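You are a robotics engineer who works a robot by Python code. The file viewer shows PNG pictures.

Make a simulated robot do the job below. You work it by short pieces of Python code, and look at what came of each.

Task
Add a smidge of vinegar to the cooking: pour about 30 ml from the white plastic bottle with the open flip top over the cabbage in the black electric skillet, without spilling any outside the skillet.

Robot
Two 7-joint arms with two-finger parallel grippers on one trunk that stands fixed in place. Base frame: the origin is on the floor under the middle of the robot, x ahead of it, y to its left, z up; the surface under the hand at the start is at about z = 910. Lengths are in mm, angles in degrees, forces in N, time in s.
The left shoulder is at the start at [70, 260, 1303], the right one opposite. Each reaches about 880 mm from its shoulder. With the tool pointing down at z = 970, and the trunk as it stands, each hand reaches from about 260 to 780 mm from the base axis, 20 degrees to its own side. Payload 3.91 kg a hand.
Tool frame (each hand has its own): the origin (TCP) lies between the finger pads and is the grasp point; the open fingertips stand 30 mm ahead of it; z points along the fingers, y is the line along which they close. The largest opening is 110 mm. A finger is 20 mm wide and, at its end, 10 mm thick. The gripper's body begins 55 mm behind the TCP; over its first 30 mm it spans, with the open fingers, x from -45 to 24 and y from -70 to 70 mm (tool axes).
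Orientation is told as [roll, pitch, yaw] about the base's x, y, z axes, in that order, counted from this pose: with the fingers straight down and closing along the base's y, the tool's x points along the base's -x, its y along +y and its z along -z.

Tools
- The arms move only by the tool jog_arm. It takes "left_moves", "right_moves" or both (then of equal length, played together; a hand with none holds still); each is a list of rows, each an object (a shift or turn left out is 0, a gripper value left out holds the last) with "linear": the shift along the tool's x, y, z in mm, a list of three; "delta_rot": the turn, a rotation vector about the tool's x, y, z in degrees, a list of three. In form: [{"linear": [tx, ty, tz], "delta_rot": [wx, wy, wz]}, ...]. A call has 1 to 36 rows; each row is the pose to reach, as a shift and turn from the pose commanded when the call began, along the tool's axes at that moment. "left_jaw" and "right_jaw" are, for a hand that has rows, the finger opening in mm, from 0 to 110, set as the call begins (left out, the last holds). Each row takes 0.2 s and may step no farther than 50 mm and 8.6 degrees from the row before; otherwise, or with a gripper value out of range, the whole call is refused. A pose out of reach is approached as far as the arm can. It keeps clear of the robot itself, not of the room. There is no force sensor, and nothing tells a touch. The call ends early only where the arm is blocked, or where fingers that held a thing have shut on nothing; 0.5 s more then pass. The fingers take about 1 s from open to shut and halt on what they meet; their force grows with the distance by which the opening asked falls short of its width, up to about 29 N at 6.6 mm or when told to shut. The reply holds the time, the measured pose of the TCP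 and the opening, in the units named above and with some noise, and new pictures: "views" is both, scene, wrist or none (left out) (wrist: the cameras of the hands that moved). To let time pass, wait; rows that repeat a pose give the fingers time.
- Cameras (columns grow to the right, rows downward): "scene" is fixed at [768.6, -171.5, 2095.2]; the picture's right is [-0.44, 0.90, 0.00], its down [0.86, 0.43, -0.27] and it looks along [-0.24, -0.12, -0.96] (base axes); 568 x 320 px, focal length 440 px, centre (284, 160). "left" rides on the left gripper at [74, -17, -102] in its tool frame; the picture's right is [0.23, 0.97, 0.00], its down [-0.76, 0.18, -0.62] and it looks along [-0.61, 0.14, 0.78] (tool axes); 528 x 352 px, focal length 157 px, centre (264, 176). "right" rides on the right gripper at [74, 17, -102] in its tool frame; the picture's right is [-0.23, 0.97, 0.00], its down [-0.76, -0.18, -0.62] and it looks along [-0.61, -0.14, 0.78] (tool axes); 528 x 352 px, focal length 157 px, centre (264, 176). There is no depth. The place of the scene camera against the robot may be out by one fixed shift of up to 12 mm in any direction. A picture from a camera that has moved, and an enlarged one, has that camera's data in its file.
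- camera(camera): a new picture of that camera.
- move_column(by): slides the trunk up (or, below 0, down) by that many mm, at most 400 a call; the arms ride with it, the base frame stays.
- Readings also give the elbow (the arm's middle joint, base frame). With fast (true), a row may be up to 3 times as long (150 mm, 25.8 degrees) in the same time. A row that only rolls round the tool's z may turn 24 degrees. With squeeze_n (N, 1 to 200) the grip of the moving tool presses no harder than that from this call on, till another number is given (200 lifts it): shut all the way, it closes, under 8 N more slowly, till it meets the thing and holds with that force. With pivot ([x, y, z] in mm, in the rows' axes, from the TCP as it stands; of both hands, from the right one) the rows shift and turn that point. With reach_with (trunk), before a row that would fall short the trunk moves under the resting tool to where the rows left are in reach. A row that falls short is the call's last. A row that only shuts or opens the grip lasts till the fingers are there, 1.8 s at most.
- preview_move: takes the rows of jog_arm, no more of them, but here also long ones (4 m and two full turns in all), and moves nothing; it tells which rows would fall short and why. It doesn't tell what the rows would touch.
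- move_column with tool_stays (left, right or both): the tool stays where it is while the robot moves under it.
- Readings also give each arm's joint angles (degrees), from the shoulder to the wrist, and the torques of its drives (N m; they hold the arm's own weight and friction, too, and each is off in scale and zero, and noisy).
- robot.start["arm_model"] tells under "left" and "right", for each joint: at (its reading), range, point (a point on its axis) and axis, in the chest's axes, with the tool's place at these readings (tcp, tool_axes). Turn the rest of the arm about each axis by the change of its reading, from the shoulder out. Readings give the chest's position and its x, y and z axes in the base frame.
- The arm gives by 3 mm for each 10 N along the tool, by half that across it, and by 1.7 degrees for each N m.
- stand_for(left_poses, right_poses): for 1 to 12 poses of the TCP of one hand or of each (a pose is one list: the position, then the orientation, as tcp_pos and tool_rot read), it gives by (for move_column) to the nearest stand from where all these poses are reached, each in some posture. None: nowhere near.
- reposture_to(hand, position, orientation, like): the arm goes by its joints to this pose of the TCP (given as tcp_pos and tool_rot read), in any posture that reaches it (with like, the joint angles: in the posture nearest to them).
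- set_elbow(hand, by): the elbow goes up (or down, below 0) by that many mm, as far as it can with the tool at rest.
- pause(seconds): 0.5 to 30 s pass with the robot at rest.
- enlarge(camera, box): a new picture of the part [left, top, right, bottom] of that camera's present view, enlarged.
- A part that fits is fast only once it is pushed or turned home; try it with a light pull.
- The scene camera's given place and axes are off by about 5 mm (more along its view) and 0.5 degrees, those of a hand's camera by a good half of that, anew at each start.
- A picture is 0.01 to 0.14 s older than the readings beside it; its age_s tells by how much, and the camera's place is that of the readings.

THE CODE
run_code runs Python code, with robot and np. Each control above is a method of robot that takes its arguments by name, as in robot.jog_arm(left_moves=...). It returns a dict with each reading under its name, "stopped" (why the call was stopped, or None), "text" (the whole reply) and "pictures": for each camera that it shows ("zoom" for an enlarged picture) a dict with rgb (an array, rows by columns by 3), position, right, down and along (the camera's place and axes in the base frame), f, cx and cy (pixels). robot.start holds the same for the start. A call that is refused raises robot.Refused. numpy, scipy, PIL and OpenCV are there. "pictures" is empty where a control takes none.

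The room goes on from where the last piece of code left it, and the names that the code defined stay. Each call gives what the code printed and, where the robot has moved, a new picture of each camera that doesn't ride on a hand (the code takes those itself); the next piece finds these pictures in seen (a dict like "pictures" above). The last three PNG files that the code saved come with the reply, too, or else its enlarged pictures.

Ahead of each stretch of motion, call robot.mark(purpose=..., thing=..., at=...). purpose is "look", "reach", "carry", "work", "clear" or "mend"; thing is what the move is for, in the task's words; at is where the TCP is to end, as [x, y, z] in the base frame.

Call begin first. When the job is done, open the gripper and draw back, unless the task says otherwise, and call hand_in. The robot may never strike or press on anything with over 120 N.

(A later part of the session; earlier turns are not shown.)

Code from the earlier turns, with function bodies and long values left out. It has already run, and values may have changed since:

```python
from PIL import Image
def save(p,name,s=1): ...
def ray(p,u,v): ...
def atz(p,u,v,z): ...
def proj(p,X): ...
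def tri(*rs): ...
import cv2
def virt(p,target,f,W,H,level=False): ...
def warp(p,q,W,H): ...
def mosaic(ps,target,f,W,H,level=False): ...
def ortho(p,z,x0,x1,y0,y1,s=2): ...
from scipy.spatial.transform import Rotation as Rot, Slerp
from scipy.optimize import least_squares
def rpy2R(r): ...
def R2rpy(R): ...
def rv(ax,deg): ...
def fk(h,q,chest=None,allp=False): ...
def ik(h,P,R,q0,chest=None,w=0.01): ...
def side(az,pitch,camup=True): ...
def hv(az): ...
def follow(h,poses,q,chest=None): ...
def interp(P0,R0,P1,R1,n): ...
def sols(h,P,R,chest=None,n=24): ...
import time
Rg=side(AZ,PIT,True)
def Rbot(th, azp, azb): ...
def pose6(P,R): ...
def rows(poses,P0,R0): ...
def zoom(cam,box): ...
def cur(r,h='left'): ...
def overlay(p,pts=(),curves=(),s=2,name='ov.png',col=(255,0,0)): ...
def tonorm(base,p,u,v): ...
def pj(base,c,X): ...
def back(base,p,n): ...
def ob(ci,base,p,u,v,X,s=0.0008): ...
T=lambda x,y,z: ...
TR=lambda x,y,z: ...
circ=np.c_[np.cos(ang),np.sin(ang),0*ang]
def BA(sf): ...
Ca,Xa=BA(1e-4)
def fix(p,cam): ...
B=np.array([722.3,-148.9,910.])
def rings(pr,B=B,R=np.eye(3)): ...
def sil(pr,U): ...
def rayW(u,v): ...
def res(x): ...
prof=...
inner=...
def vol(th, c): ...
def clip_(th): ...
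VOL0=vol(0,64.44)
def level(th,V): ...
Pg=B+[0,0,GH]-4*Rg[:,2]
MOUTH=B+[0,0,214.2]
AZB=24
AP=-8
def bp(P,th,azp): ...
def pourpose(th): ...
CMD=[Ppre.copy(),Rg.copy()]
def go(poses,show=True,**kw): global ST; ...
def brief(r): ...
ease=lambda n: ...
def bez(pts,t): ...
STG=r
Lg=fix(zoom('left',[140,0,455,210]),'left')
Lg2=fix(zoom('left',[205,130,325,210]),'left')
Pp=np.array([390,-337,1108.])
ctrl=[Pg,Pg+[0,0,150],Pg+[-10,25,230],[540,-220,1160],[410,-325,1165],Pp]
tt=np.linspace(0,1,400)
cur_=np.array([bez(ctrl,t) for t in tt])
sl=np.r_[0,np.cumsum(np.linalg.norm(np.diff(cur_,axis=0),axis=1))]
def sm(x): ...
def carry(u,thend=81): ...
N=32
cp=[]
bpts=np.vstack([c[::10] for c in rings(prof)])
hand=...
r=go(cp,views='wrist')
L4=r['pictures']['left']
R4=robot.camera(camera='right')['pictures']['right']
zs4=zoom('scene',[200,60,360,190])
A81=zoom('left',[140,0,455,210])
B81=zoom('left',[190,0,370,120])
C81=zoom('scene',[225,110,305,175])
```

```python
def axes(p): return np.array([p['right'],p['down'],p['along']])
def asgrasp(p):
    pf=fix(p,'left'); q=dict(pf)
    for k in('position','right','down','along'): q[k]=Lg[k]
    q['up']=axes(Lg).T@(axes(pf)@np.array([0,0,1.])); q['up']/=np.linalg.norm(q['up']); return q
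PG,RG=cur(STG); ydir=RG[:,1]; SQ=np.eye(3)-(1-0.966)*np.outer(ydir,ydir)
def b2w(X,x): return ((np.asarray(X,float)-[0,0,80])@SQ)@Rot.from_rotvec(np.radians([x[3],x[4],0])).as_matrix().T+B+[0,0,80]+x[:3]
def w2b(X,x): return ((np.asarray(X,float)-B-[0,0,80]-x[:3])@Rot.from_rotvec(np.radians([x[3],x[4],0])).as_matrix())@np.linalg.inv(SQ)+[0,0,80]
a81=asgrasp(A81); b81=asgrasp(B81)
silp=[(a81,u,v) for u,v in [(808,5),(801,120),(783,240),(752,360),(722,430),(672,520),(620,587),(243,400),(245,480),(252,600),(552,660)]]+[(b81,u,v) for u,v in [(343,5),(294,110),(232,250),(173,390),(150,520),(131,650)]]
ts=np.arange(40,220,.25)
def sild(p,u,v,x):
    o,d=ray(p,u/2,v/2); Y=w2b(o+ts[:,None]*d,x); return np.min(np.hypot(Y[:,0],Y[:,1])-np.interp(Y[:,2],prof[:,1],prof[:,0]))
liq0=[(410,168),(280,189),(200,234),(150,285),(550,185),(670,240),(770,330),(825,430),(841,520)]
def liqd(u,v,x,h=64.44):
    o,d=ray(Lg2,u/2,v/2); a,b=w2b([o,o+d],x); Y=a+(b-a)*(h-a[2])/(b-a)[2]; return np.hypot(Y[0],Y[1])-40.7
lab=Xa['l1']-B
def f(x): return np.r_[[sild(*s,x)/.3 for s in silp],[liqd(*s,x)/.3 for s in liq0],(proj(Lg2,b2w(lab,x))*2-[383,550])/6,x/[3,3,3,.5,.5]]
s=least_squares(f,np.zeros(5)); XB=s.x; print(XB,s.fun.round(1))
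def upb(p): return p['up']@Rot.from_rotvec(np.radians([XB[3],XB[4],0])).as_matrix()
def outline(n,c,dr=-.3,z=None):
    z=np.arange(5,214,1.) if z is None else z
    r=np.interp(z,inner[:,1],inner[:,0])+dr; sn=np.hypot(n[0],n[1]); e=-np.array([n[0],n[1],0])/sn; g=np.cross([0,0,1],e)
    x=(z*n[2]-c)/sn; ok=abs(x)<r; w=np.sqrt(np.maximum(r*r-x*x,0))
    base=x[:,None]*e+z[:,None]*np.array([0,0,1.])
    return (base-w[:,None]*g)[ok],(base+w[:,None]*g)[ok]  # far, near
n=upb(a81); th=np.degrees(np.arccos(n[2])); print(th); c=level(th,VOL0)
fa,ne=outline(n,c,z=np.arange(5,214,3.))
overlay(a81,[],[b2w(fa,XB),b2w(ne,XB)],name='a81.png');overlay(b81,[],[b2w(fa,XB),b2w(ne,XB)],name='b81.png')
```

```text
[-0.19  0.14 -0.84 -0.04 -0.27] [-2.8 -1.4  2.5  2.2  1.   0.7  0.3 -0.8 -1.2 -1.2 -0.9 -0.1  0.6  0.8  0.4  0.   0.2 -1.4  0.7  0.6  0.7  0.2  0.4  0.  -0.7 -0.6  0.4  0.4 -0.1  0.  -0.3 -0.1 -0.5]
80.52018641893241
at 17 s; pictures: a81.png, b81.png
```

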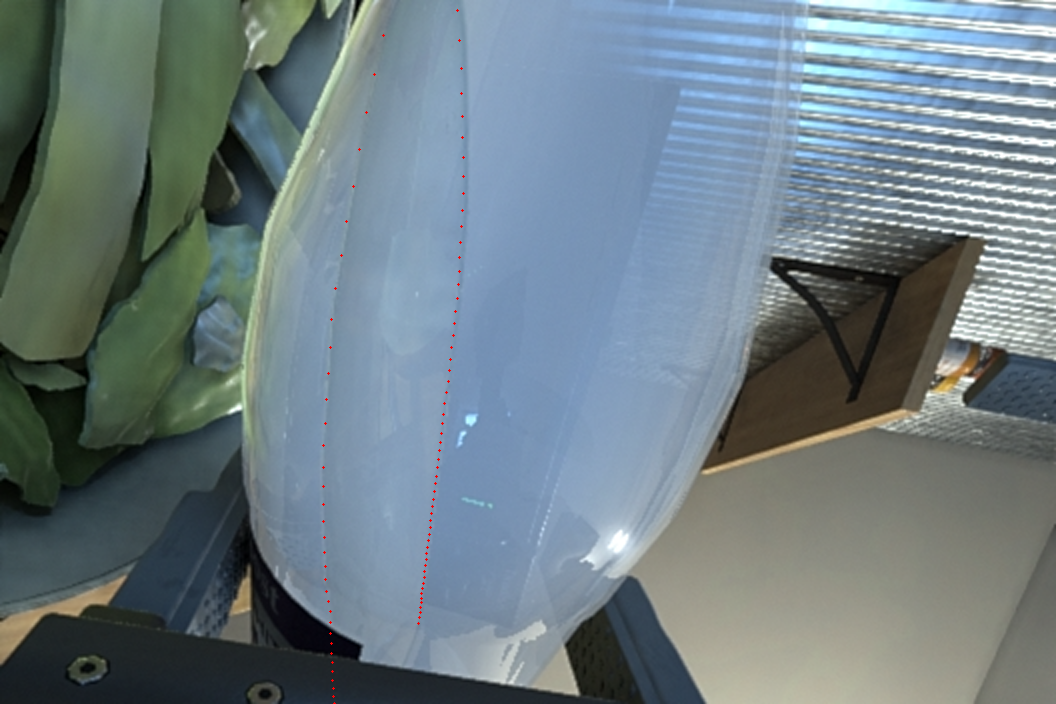

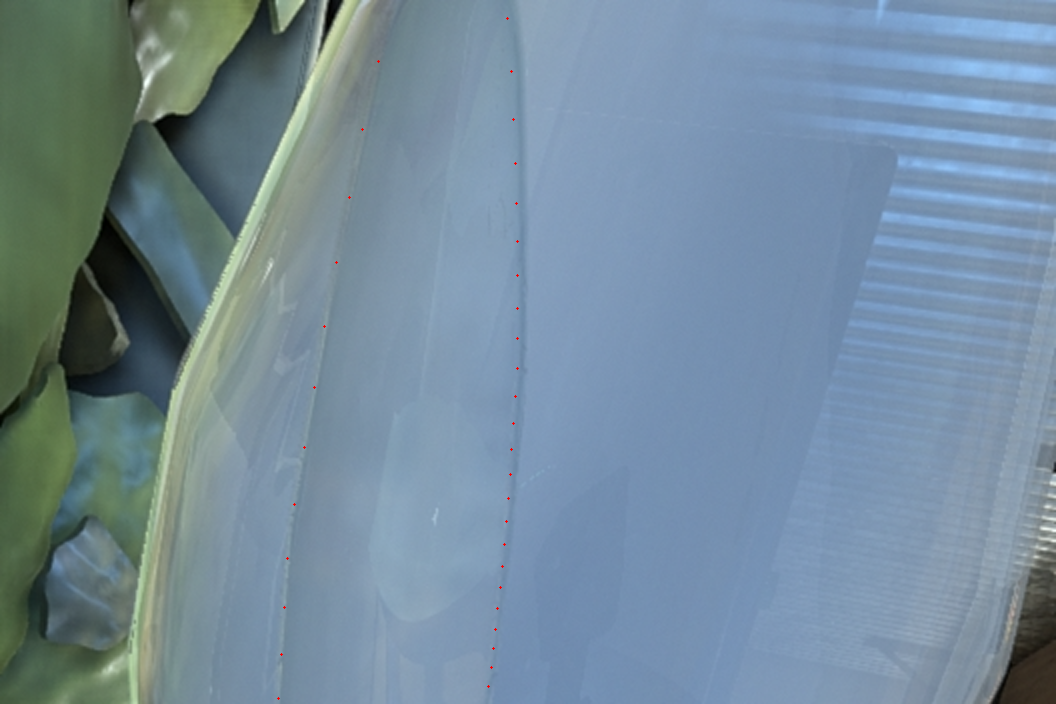

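```python
from scipy.ndimage import map_coordinates, gaussian_filter1d
BOX=[185,60,380,190]
dcs=np.arange(-6,3.01,.05)
def strip(p,n,c0,zs_,sgn):
    r=np.interp(zs_,inner[:,1],inner[:,0])-.3; sn=np.hypot(n[0],n[1]); e=-np.array([n[0],n[1],0])/sn; g=np.cross([0,0,1],e)
    x=(zs_[:,None]*n[2]-(c0+dcs)[None])/sn; w=np.sqrt(np.maximum(r[:,None]**2-x*x,0))
    X=x[...,None]*e+zs_[:,None,None]*np.array([0,0,1.])+sgn*w[...,None]*g
    uv=proj(p,b2w(X,XB))-.5
    return cv2.remap(np.asarray(p['rgb']).astype(np.float32),uv[...,0].astype(np.float32),uv[...,1].astype(np.float32),cv2.INTER_LINEAR)
ZS=np.arange(40,160,.5)
def gauge(pic):
    p=asgrasp(pic); n=upb(p); th=np.degrees(np.arccos(n[2])); c0=level(th,VOL0)
    F=strip(p,n,c0,ZS,-1); Nn=strip(p,n,c0,ZS,1)
    return dict(th=th,c0=c0,F=F,N=Nn,p=p)
def viz(gs,name):
    cols=[]
    for g in gs:
        col=[]
        for S in (g['F'],g['N']):
            S=cv2.GaussianBlur(S,(1,9),2); col.append(np.clip((S-S.mean(1,keepdims=True))*9+128,0,255)[::-1])
        col=np.vstack(col).astype(np.uint8).copy(); col[::8,np.argmin(abs(dcs))]=(255,0,0); col[:,:2]=0; cols.append(col)
    Image.fromarray(np.hstack(cols)).resize((int(181*len(gs)*1.5),720)).save(name)
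G81=[gauge(zoom('left',BOX)) for i in range(4)]
viz(G81,'g.png'); save(G81[0]['p'],'gp.png',2)
for g in G81:
    out=[]
    for lo,hi in ((50,80),(80,115),(115,150)):
        pr=g['F'][(ZS>=lo)&(ZS<hi)].mean((0,2)); d2=gaussian_filter1d(pr,7,order=2); d1=gaussian_filter1d(pr,7,order=1)
        out.append((dcs[d2.argmax()].round(2),dcs[d1.argmin()].round(2)))
    print(round(g['th'],2),np.array(out).ravel())
```

```text
80.52 [ 0.1  -0.35  0.2  -0.25  0.55  0.05]
80.52 [ 0.1  -0.35  0.2  -0.25  0.55  0.05]
80.52 [ 0.1  -0.35  0.2  -0.25  0.55  0.05]
80.52 [ 0.1  -0.35  0.2  -0.25  0.55  0.05]
at 17 s; pictures: g.png, gp.png
```

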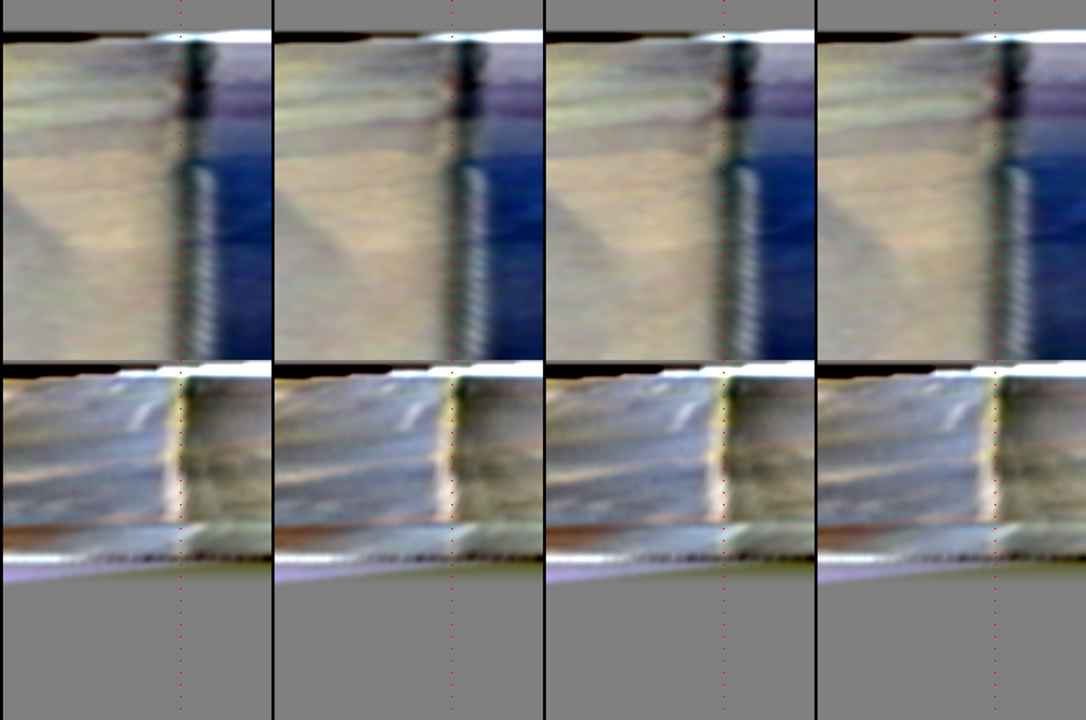

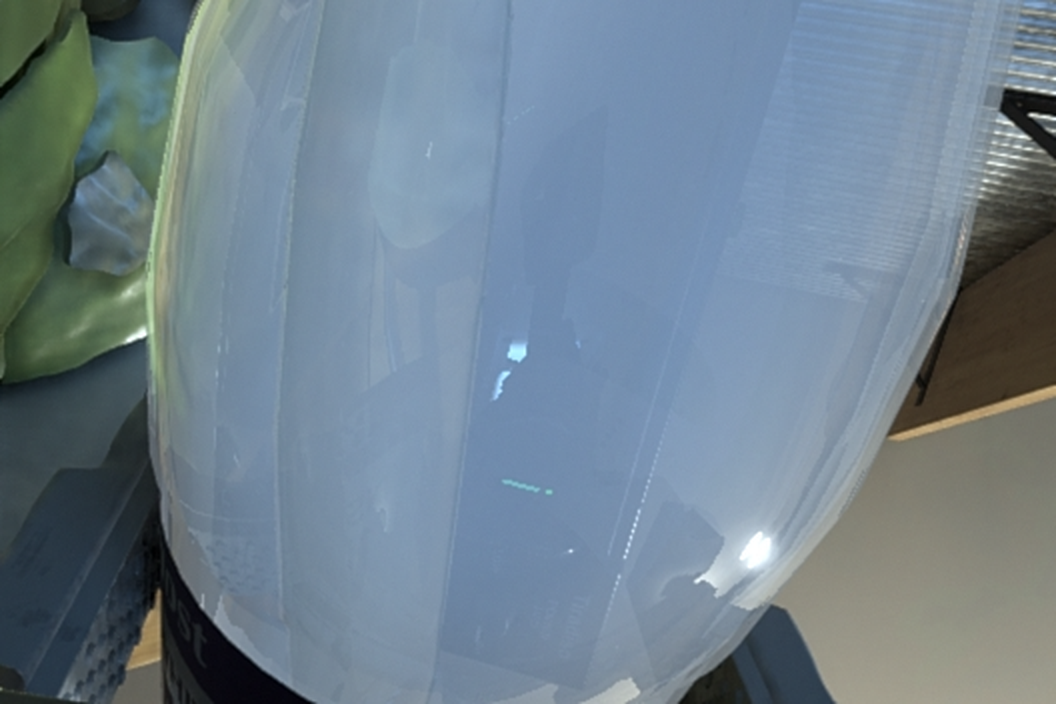

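```python
def lines(g):
    pr=g['F'][(ZS>=76)&(ZS<118)].mean((0,2)); d2=gaussian_filter1d(pr,7,order=2); d2[:10]=d2[-10:]=0
    pn=g['N'][(ZS>=110)&(ZS<130)].mean((0,2)); d1=gaussian_filter1d(pn,4,order=1); d1[:10]=d1[-10:]=0
    return np.array([dcs[d2.argmax()],dcs[d1.argmin()]])
base0=np.mean([lines(g) for g in G81],0); print(base0)
def poured(g): return np.array([VOL0-vol(g['th'],g['c0']+d) for d in lines(g)-base0])
def tilt(a,b,fr): return go([bp(Pp,a+(b-a)*t,AP) for t in fr],show=False)
robot.mark(purpose='work',thing='pour vinegar over the cabbage in the skillet',at=list(map(float,Pp)))
LOG=[];SP=[];TH=89.0
try:
    r=tilt(81,TH,ease(6)); t0=r['clock']; bad=0
    while True:
        g=gauge(zoom('left',BOX)); v=poured(g); t=r['clock']
        rate=max(0,(v.mean()-LOG[-1][2].mean())/max(t-LOG[-1][0],.3)) if LOG else None
        LOG.append((t,TH,v,g,rate)); m=v.mean()
        bad=bad+1 if abs(v[0]-v[1])>8 else 0
        if r['stopped'] or bad>=2 or t-t0>16 or (m<1.5 and t-t0>4.5) or m+(rate or 0)*0.85>=30: break
        if 1<m<20: SP.append(zoom('scene',[225,115,305,180]))
        if rate is not None and rate<(3.5 if m<20 else 1.5) and TH<(90.3 if m<1.5 else 91.5):
            r=tilt(TH,TH+.6,[.5,1]); TH+=.6
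        else: r=robot.pause(seconds=0.5)
finally:
    r=tilt(TH,81,[.3,.65,.9,1])
brief(r)
for t,th_,v,g,rate in LOG: print(t,round(th_,1),round(g['th'],2),v,rate)
GE=gauge(zoom('left',BOX)); print('end',GE['th'],poured(GE))
viz([l[3] for l in LOG][-6:]+[GE],'g.png')
if SP: Image.fromarray(np.vstack([p['rgb'] for p in (SP[0],SP[-1])]).astype(np.uint8)).resize((1022,1152)).save('sp.png')
```

```text
[0.2  0.05]
21.1 stopped None [390.5, -337.9, 1107.5] [72.8, 6.1, 162.4] w 82.6 q [58.9, -17.0, -65.4, 72.5, -46.5, 0.4, -47.0] cmd [ 390. -337. 1108.] [ 72.7   6.1 162.3]
18.7 89.0 88.44 [ 7.15 67.13] None
end 80.7151657179486 [ 7.92 55.63]
at 22 s; pictures: scene, g.png
```

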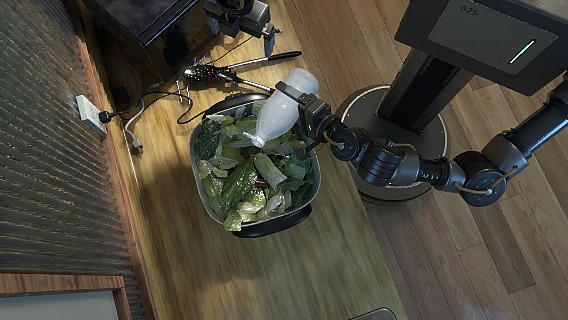

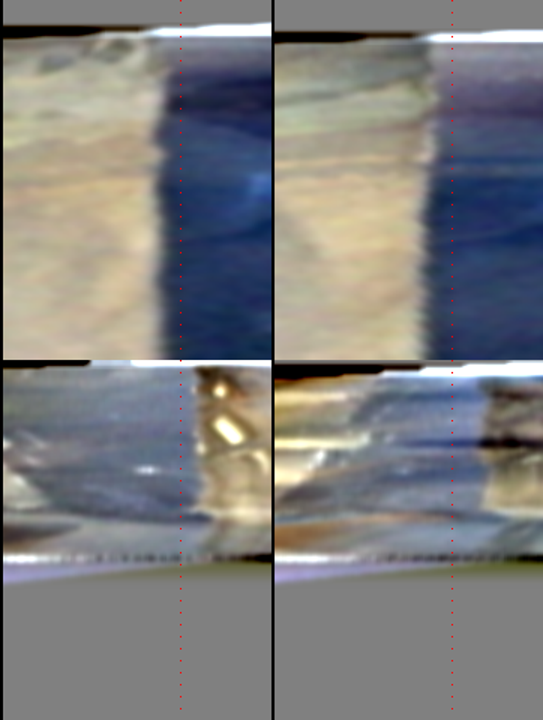

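```python
GE2=gauge(zoom('left',BOX)); print(GE2['th'],poured(GE2))
Image.fromarray(np.vstack([np.hstack([G81[0]['p']['rgb'],LOG[0][3]['p']['rgb']]),np.hstack([GE['p']['rgb'],GE2['p']['rgb']])]).astype(np.uint8)).resize((1584,1056),Image.LANCZOS).save('cmp.png')
viz([G81[0],LOG[0][3],GE,GE2],'g.png')
C2=zoom('scene',[225,110,305,175]); save(C2,'c2.png',2)
```

```text
80.7151657179486 [ 7.26 55.63]
at 22 s; pictures: cmp.png, g.png, c2.png
```

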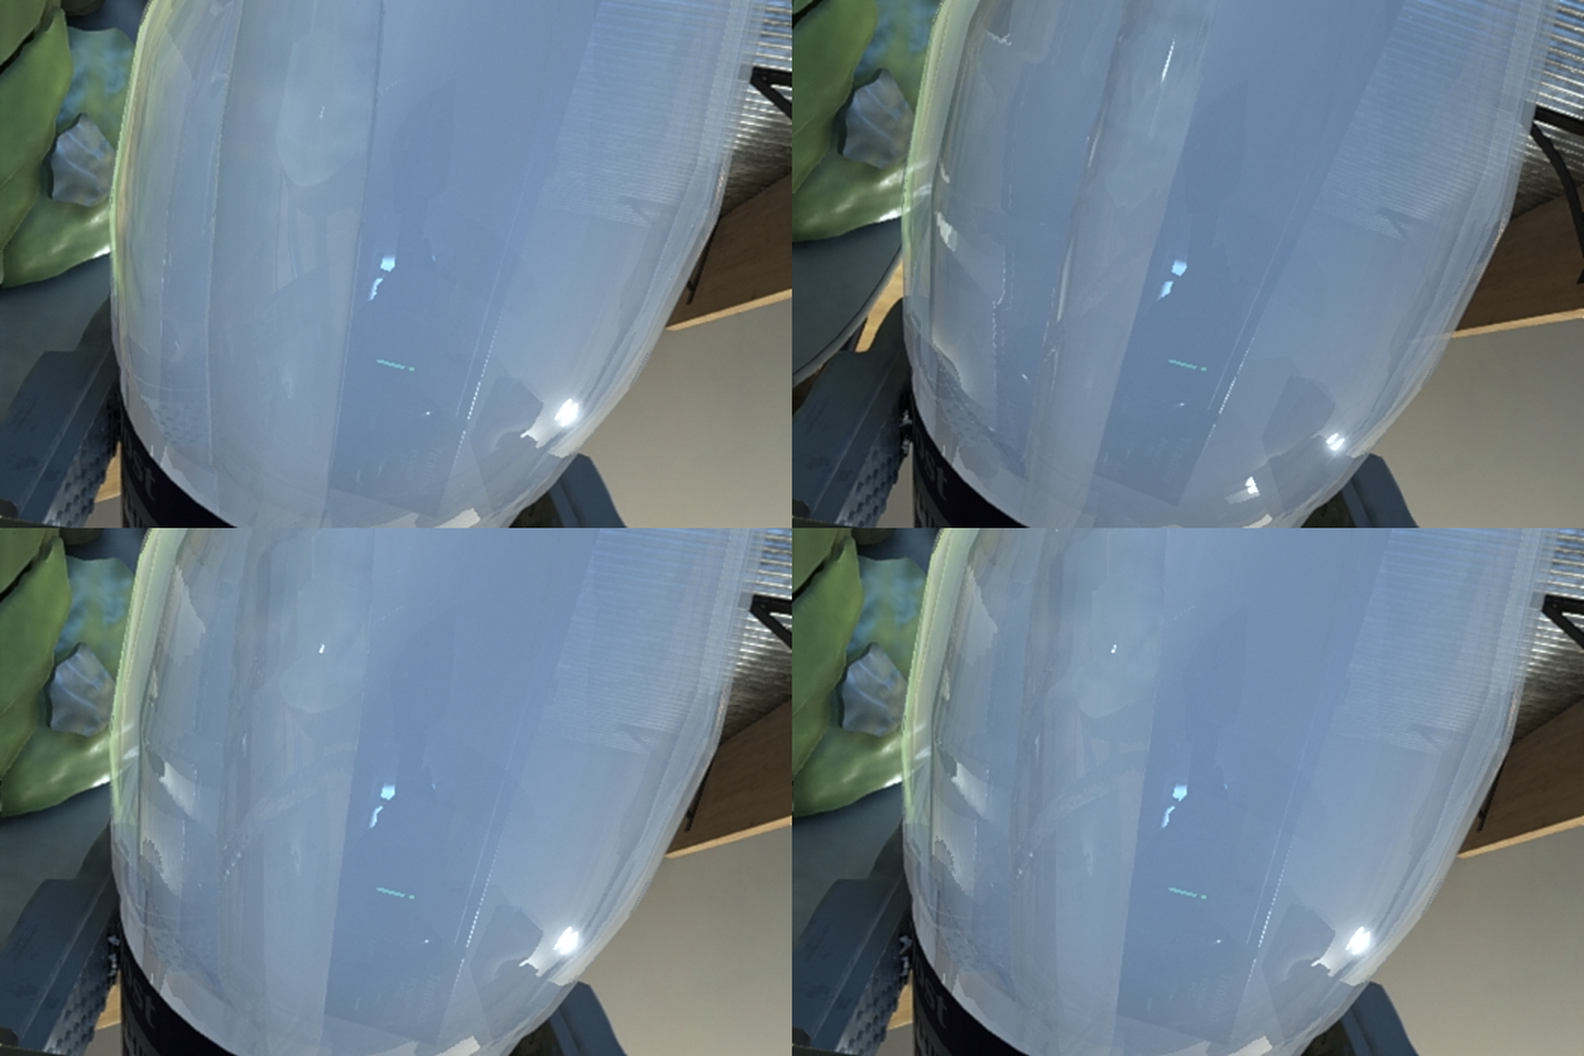

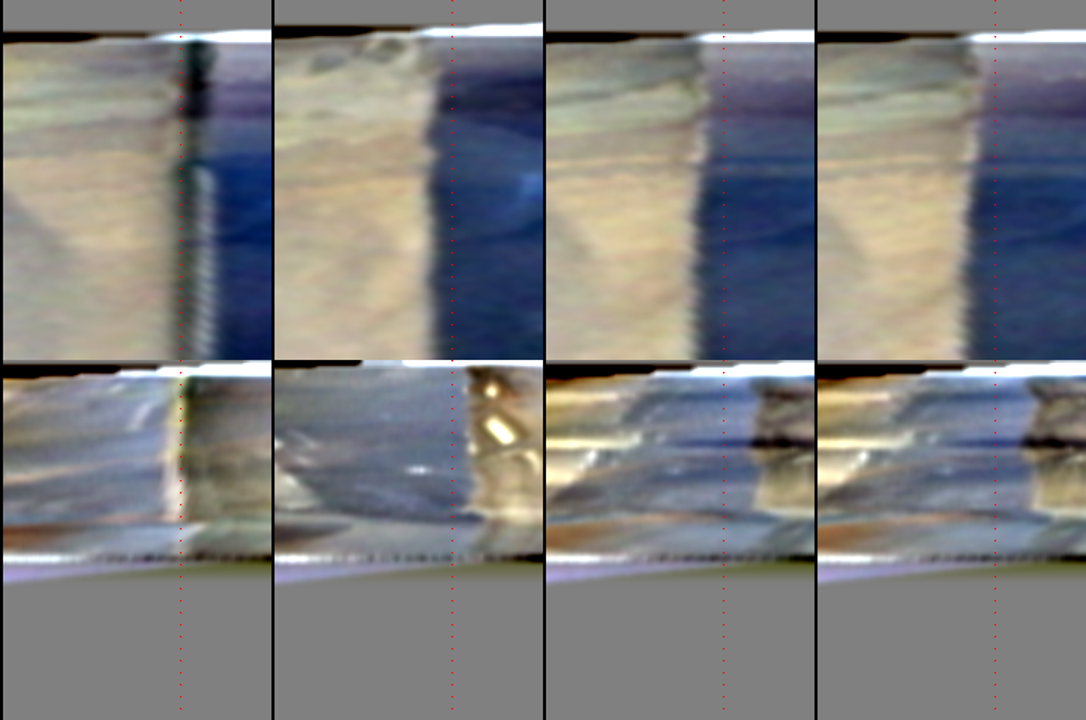

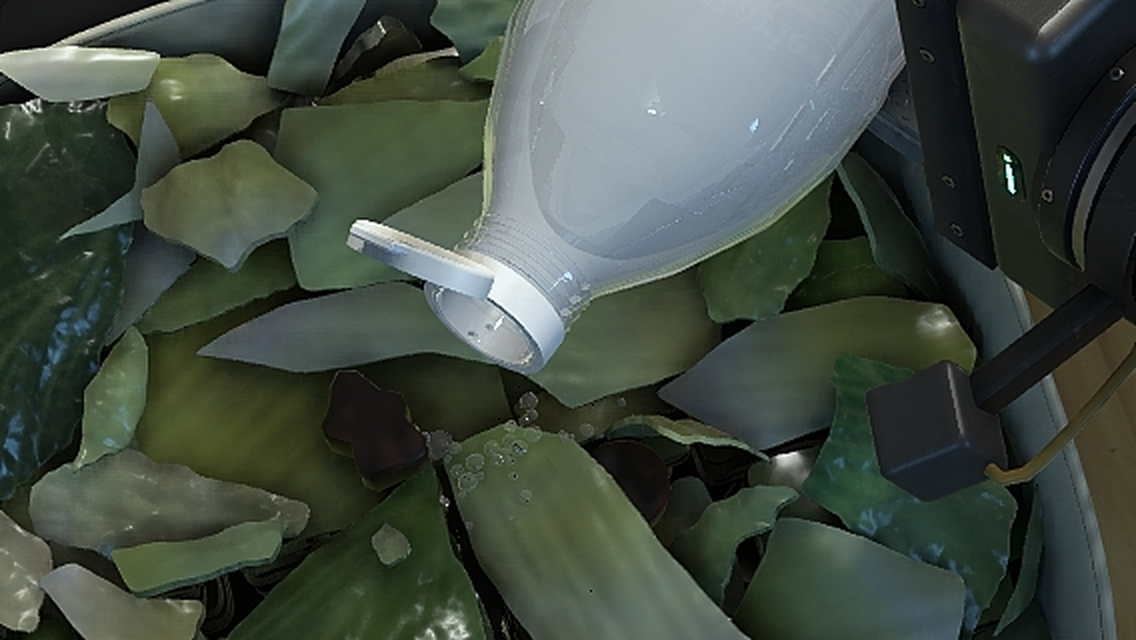

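```python
r=robot.pause(seconds=1.5); print(r['clock'])
t=time.time(); pic=zoom('left',BOX); t1=time.time(); GE3=gauge(pic); print(GE3['th'],poured(GE3),t1-t,time.time()-t1)
def edge(g,lo=76,hi=118):
    S=g['F'][(ZS>=lo)&(ZS<hi)]; pr=(S[...,0]-.5*S[...,2]).mean(0); d1=gaussian_filter1d(pr,6,order=1); d1[:8]=d1[-8:]=0
    i=d1.argmin(); a,b,c=d1[i-1:i+2]; return dcs[i]+.05*.5*(a-c)/(a-2*b+c)
for g in (G81[0],LOG[0][3],GE,GE2,GE3): print(np.array([edge(g,*b) for b in ((45,76),(76,118),(118,145))]))
viz([G81[0],LOG[0][3],GE,GE2,GE3],'g.png'); save(GE3['p'],'gp.png',2)
C3=zoom('scene',[225,110,305,175]); save(C3,'c2.png',2)
```

```text
23.1
80.71930208860908 [ 7.92 55.64] 1.0657391548156738 0.008642196655273438
[ 1.2  -0.18  0.08]
[-0.71 -0.74 -0.59]
[-0.97 -0.82 -0.33]
[-1.02 -0.78 -0.26]
[-1.06 -0.82 -0.33]
at 23 s; pictures: scene, g.png, gp.png, c2.png
```

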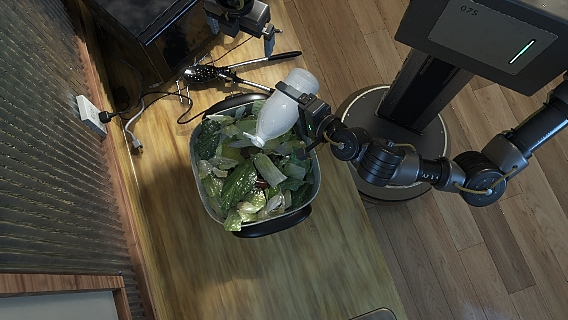

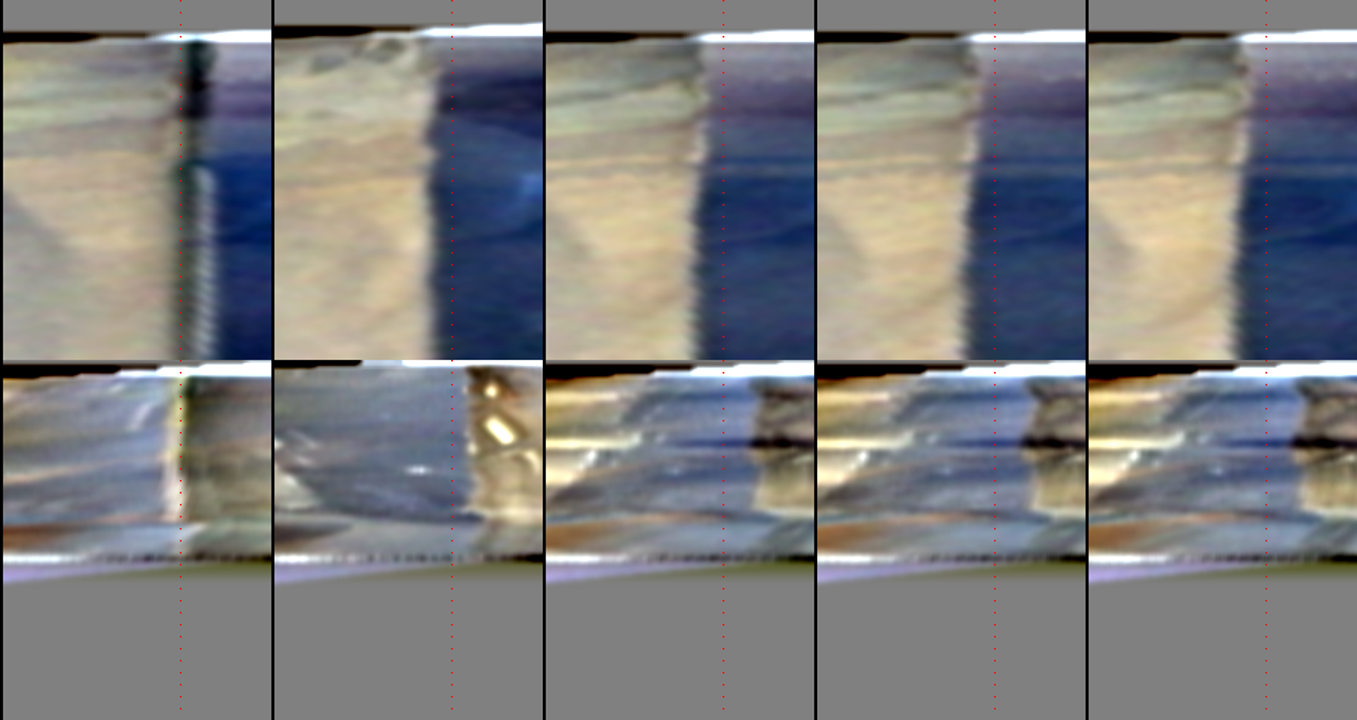

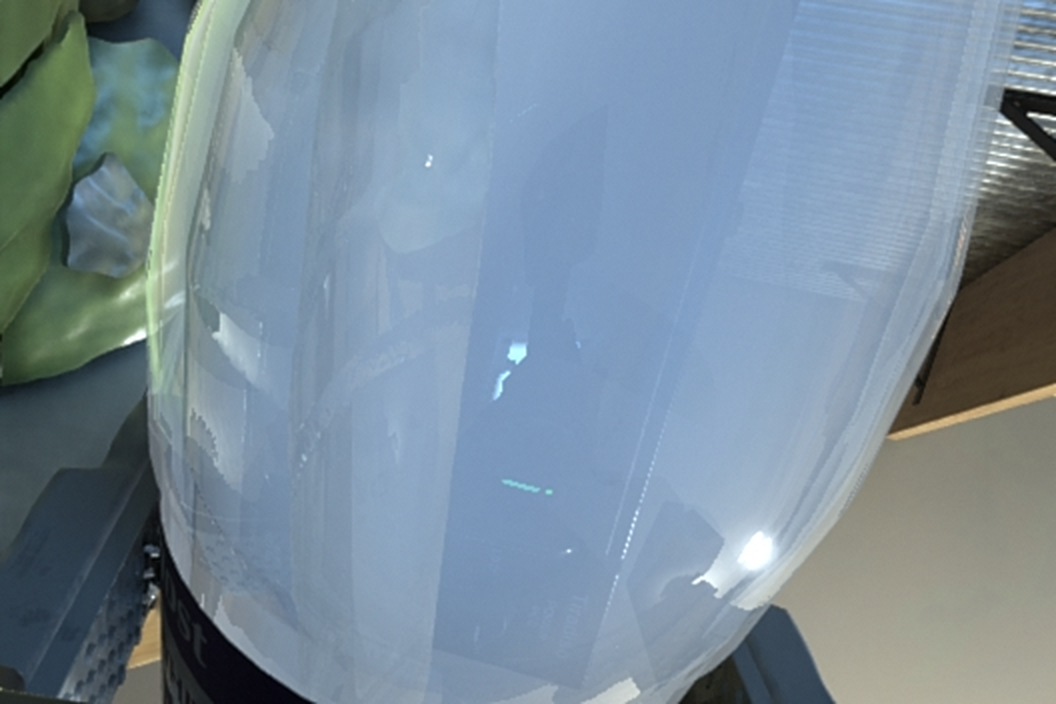

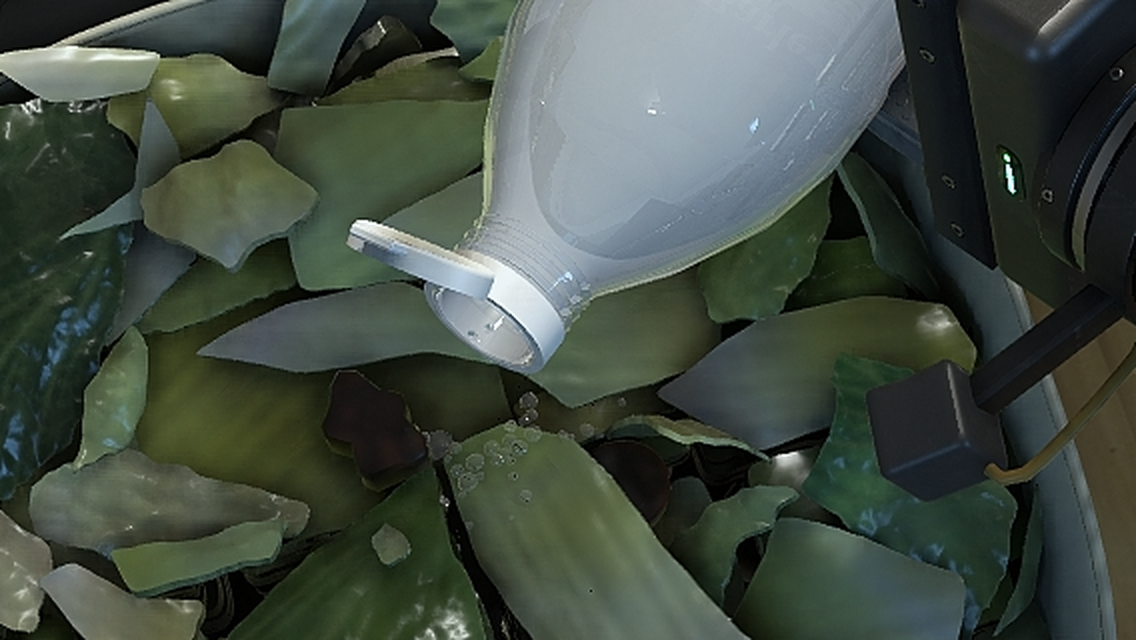

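```python
d1=zoom('left',[180,138,246,188]); save(d1,'d1.png',2)
d2=zoom('left',[0,100,230,253]); save(d2,'d2.png',2)
d3=zoom('scene',[250,55,345,135]); save(d3,'d3.png',2)
```

```text
at 23 s; pictures: d1.png, d2.png, d3.png
```

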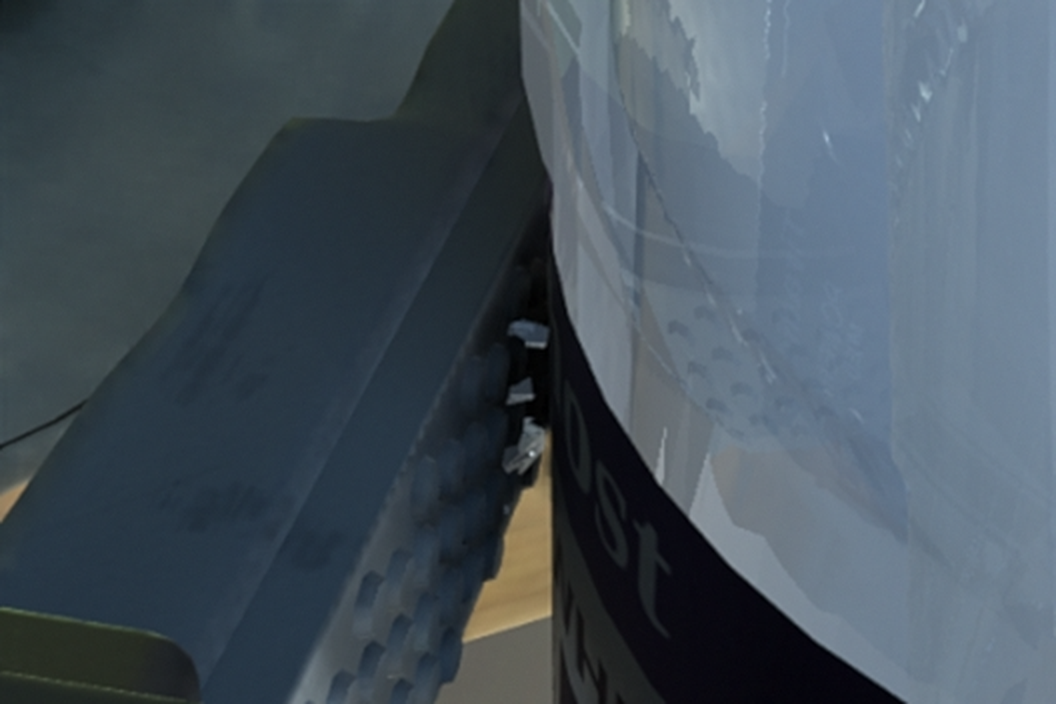

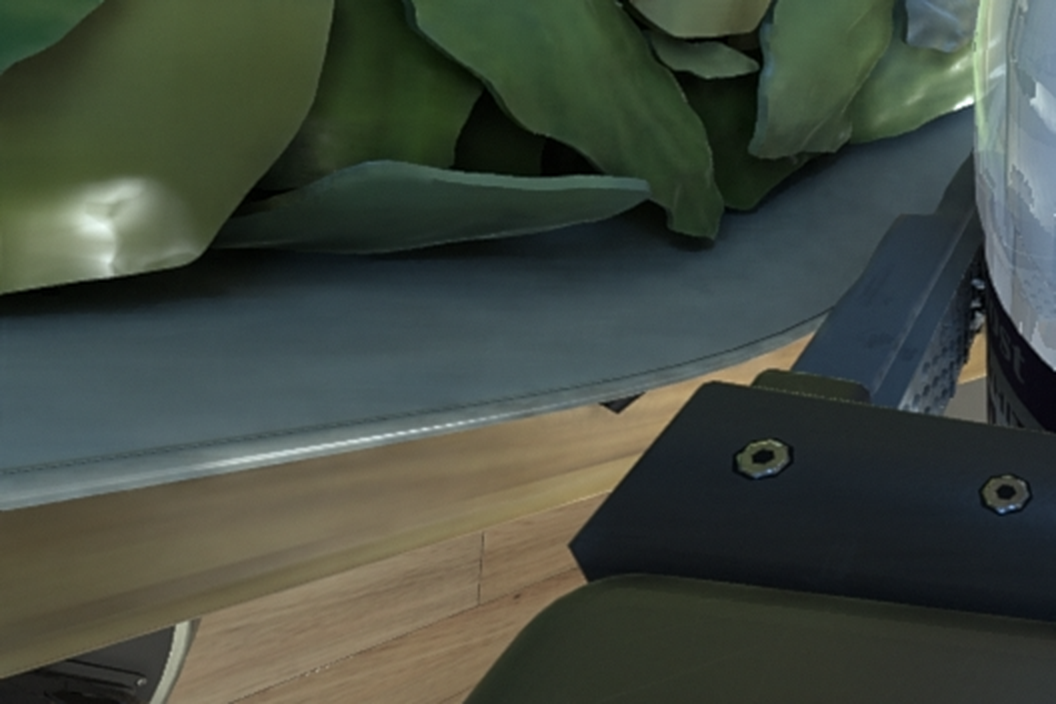

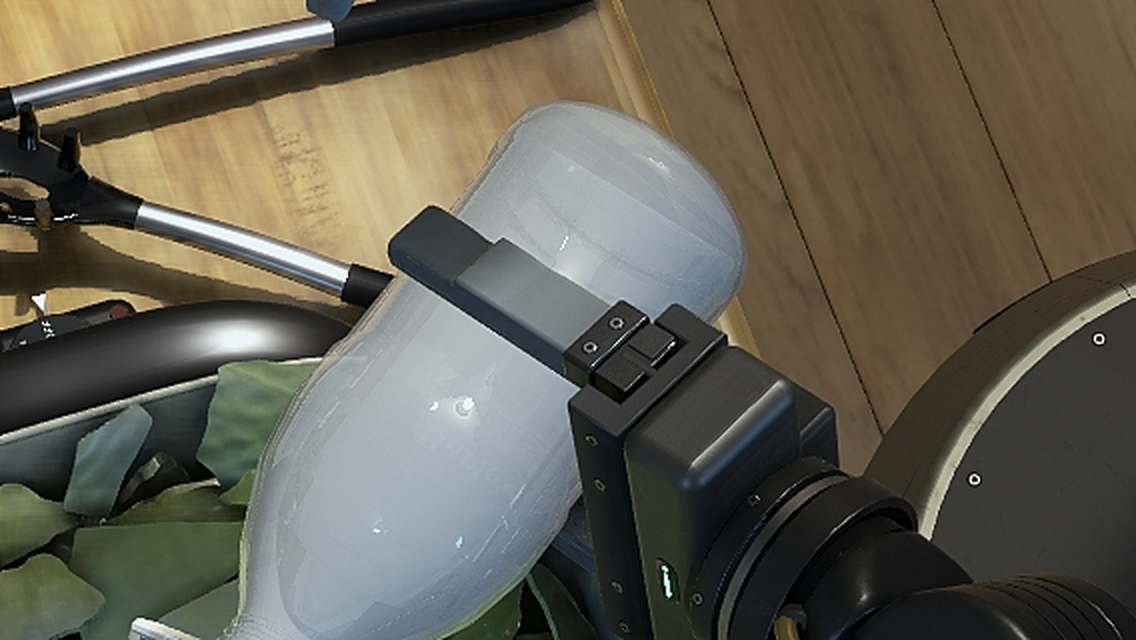

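```python
BANDS=((45,76),(76,118),(118,145))
def amount(g):
    e=np.array([edge(g,*b) for b in BANDS]); m=e.mean() if np.ptp(e)<1.6 else np.median(e)
    return 2+vol(g['th'],g['c0']-.15)-vol(g['th'],g['c0']-.15+(m+.71)),e
robot.mark(purpose='work',thing='pour vinegar over the cabbage in the skillet',at=list(map(float,Pp)))
LOG2=[];SP=[];TH=90.3;k=0;klast=0
try:
    r=tilt(81,TH,ease(7)); print(r['clock'])
    while not r['stopped']:
        g=gauge(zoom('left',BOX)); m,e=amount(g); LOG2.append((k,TH,m,e,g))
        h=LOG2[-3:]; rate=max(0,np.polyfit([a[0] for a in h],[a[2] for a in h],1)[0]) if len(h)>1 else 0
        if m+rate*2.1>=30 or k>22: break
        k+=1
        if len(LOG2)==2 and m+rate*4<22: SP.append(zoom('scene',[225,115,305,180])); k+=1
        if k-klast>=3 and rate<(1.8 if m<20 else .9) and TH<92.2:
            r=tilt(TH,TH+.6,[.5,1]); TH+=.6; k+=1.6; klast=k; print('more',r['clock'])
finally:
    r=tilt(TH,81,[.3,.65,.9,1])
brief(r)
for k,th_,m,e,g in LOG2: print(round(k,1),round(th_,1),round(g['th'],2),round(m,1),e)
for i in range(3):
    GE4=gauge(zoom('left',BOX)); print('end',GE4['th'],amount(GE4))
viz([l[4] for l in LOG2][-5:]+[GE4],'g.png')
C4=zoom('scene',[225,115,305,180])
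Image.fromarray(np.vstack([p['rgb'] for p in SP+[C4]]).astype(np.uint8)).resize((1022,576*(len(SP)+1))).save('sp.png'); save(GE4['p'],'gp.png',2)
```

```text
24.8
more 27.6
30.6 stopped None [389.7, -335.0, 1108.4] [72.8, 5.8, 162.4] w 82.5 q [59.1, -16.8, -65.4, 72.6, -46.5, 0.5, -46.5] cmd [ 390. -337. 1108.] [ 72.7   6.1 162.3]
0 90.3 89.77 5.6 [-0.82 -0.97 -1.08]
1 90.3 89.77 0.0 [-0.49 -0.7  -0.53]
4.6 90.9 90.76 19.1 [-1.5  -1.98 -2.19]
5.6 90.9 90.77 17.0 [-1.98 -1.72 -1.52]
6.6 90.9 90.76 25.5 [-2.35 -2.4  -2.25]
end 80.92646320111196 (30.81054592032075, array([-2.81, -3.07, -2.86]))
end 80.94281720715195 (32.55248601467764, array([-3.31, -3.24, -2.59]))
end 80.93474257402147 (33.39305026378378, array([-3.25, -3.25, -2.83]))
at 33 s; pictures: scene, g.png, sp.png, gp.png
```

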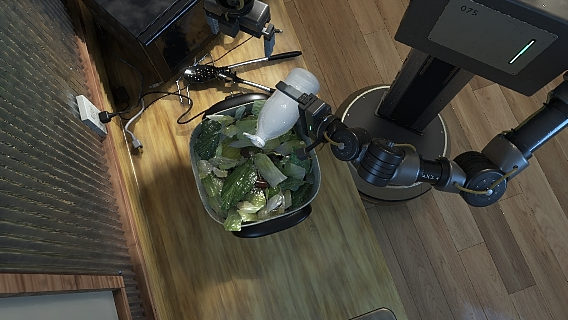

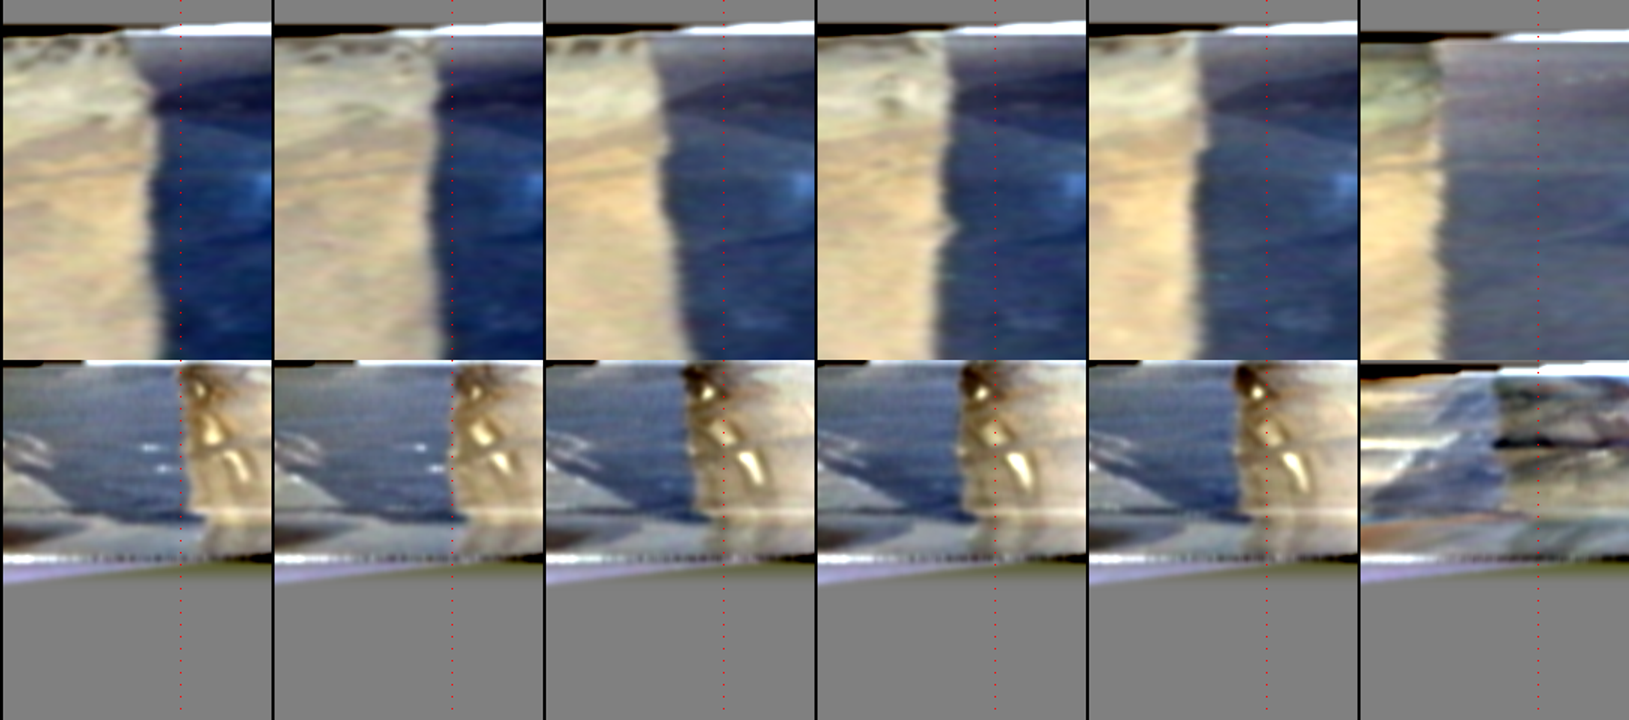

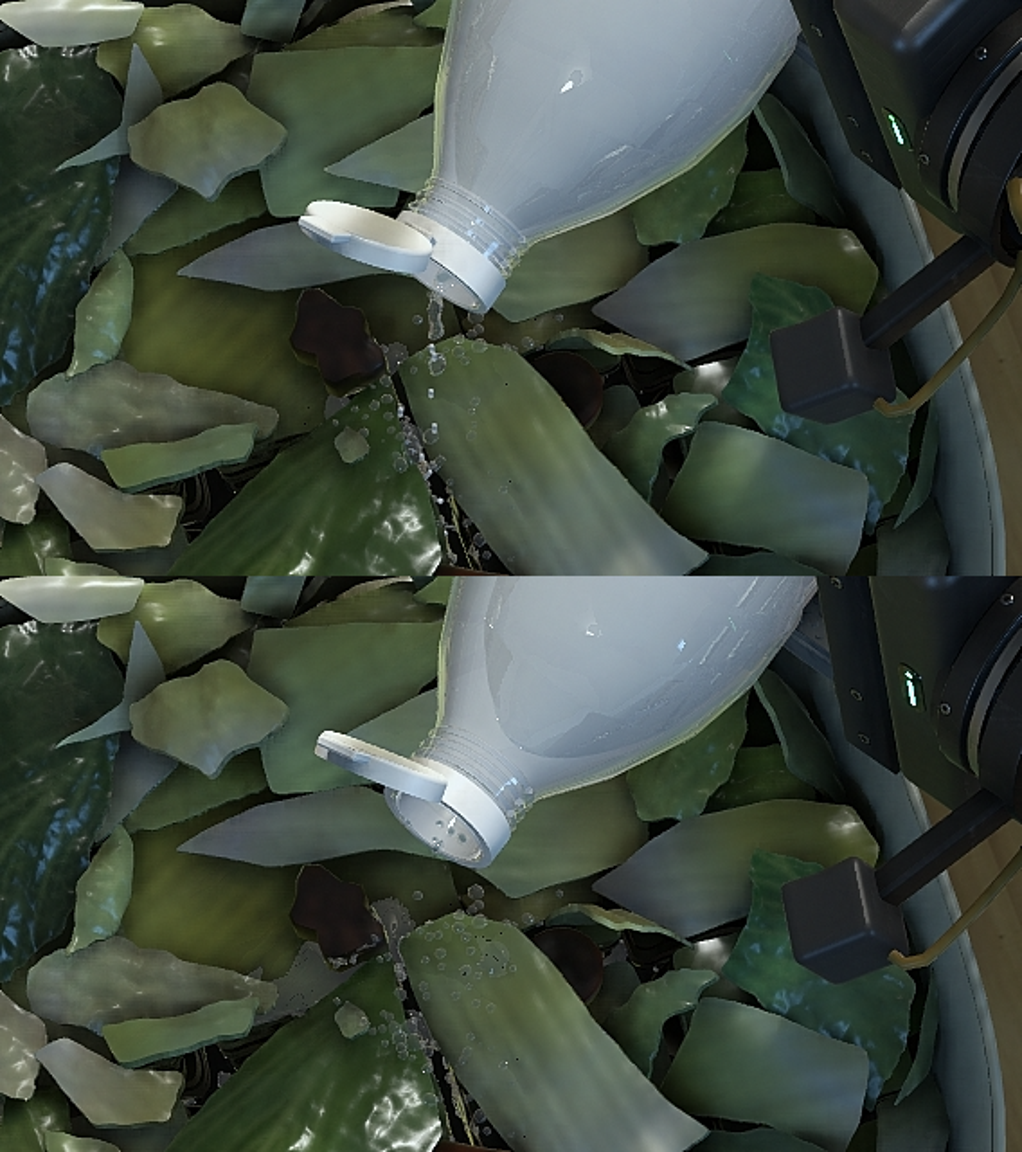

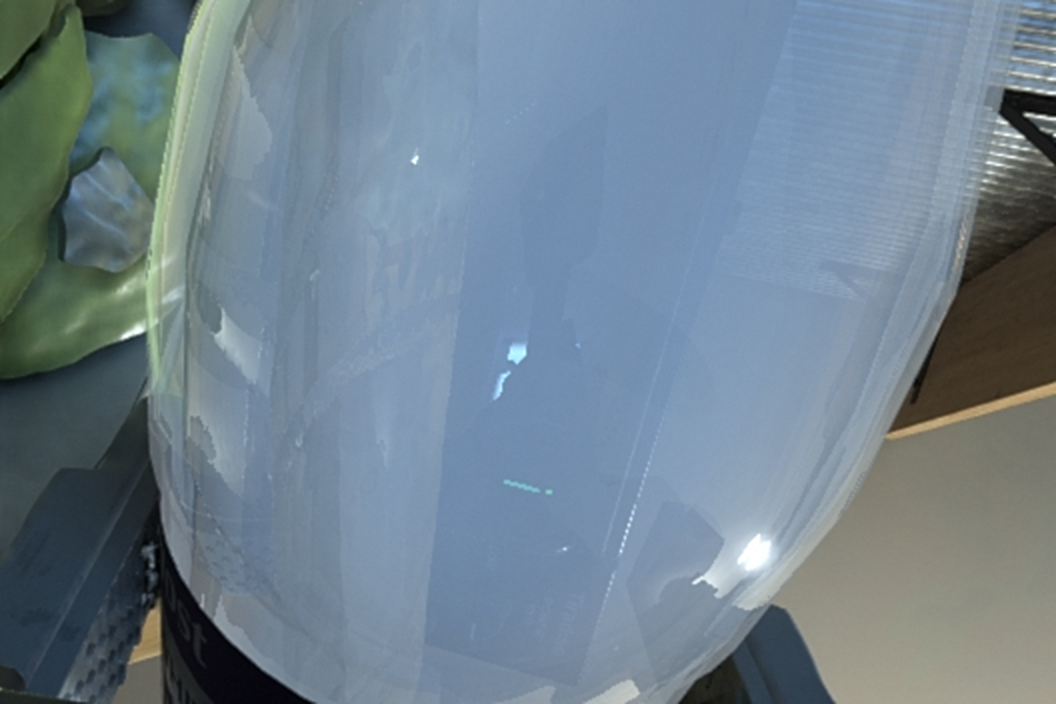

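```python
robot.mark(purpose='carry',thing='white plastic bottle',at=list(map(float,Pg)))
backp=[bp(*carry(u)) for u in np.linspace(1,0,31)[1:]]
backp[-1]=(Pg-[0,0,.3],Rg)
r=go(backp)
Le=fix(zoom('left',[205,130,325,210]),'left'); q=dict(Le)
for k in('position','right','down','along'): q[k]=Lg2[k]
overlay(q,[],[b2w(40.7*circ[::4]+[0,0,h],XB) for h in (64.44,64.44-5.7)],name='lg2.png')
zo3=zoom('scene',[272,235,326,289]); save(zo3,'zo.png',2)
print(r['left_joint torques'],STG['left_joint torques'])
```

```text
39.7 stopped None [719.5, -145.9, 991.3] [0.6, 79.7, 130.6] w 82.4 q [58.7, -2.2, -82.7, 48.6, 4.8, -0.1, -118.6] cmd [ 719.8 -145.9  990.4] [ -0.  80. 130.]
[23.32, -4.16, 6.89, 3.73, 2.2, 0.81, -0.19] [22.93, -4.48, 6.52, 3.67, 1.99, 0.84, -0.16]
at 40 s; pictures: scene, lg2.png, zo.png
```

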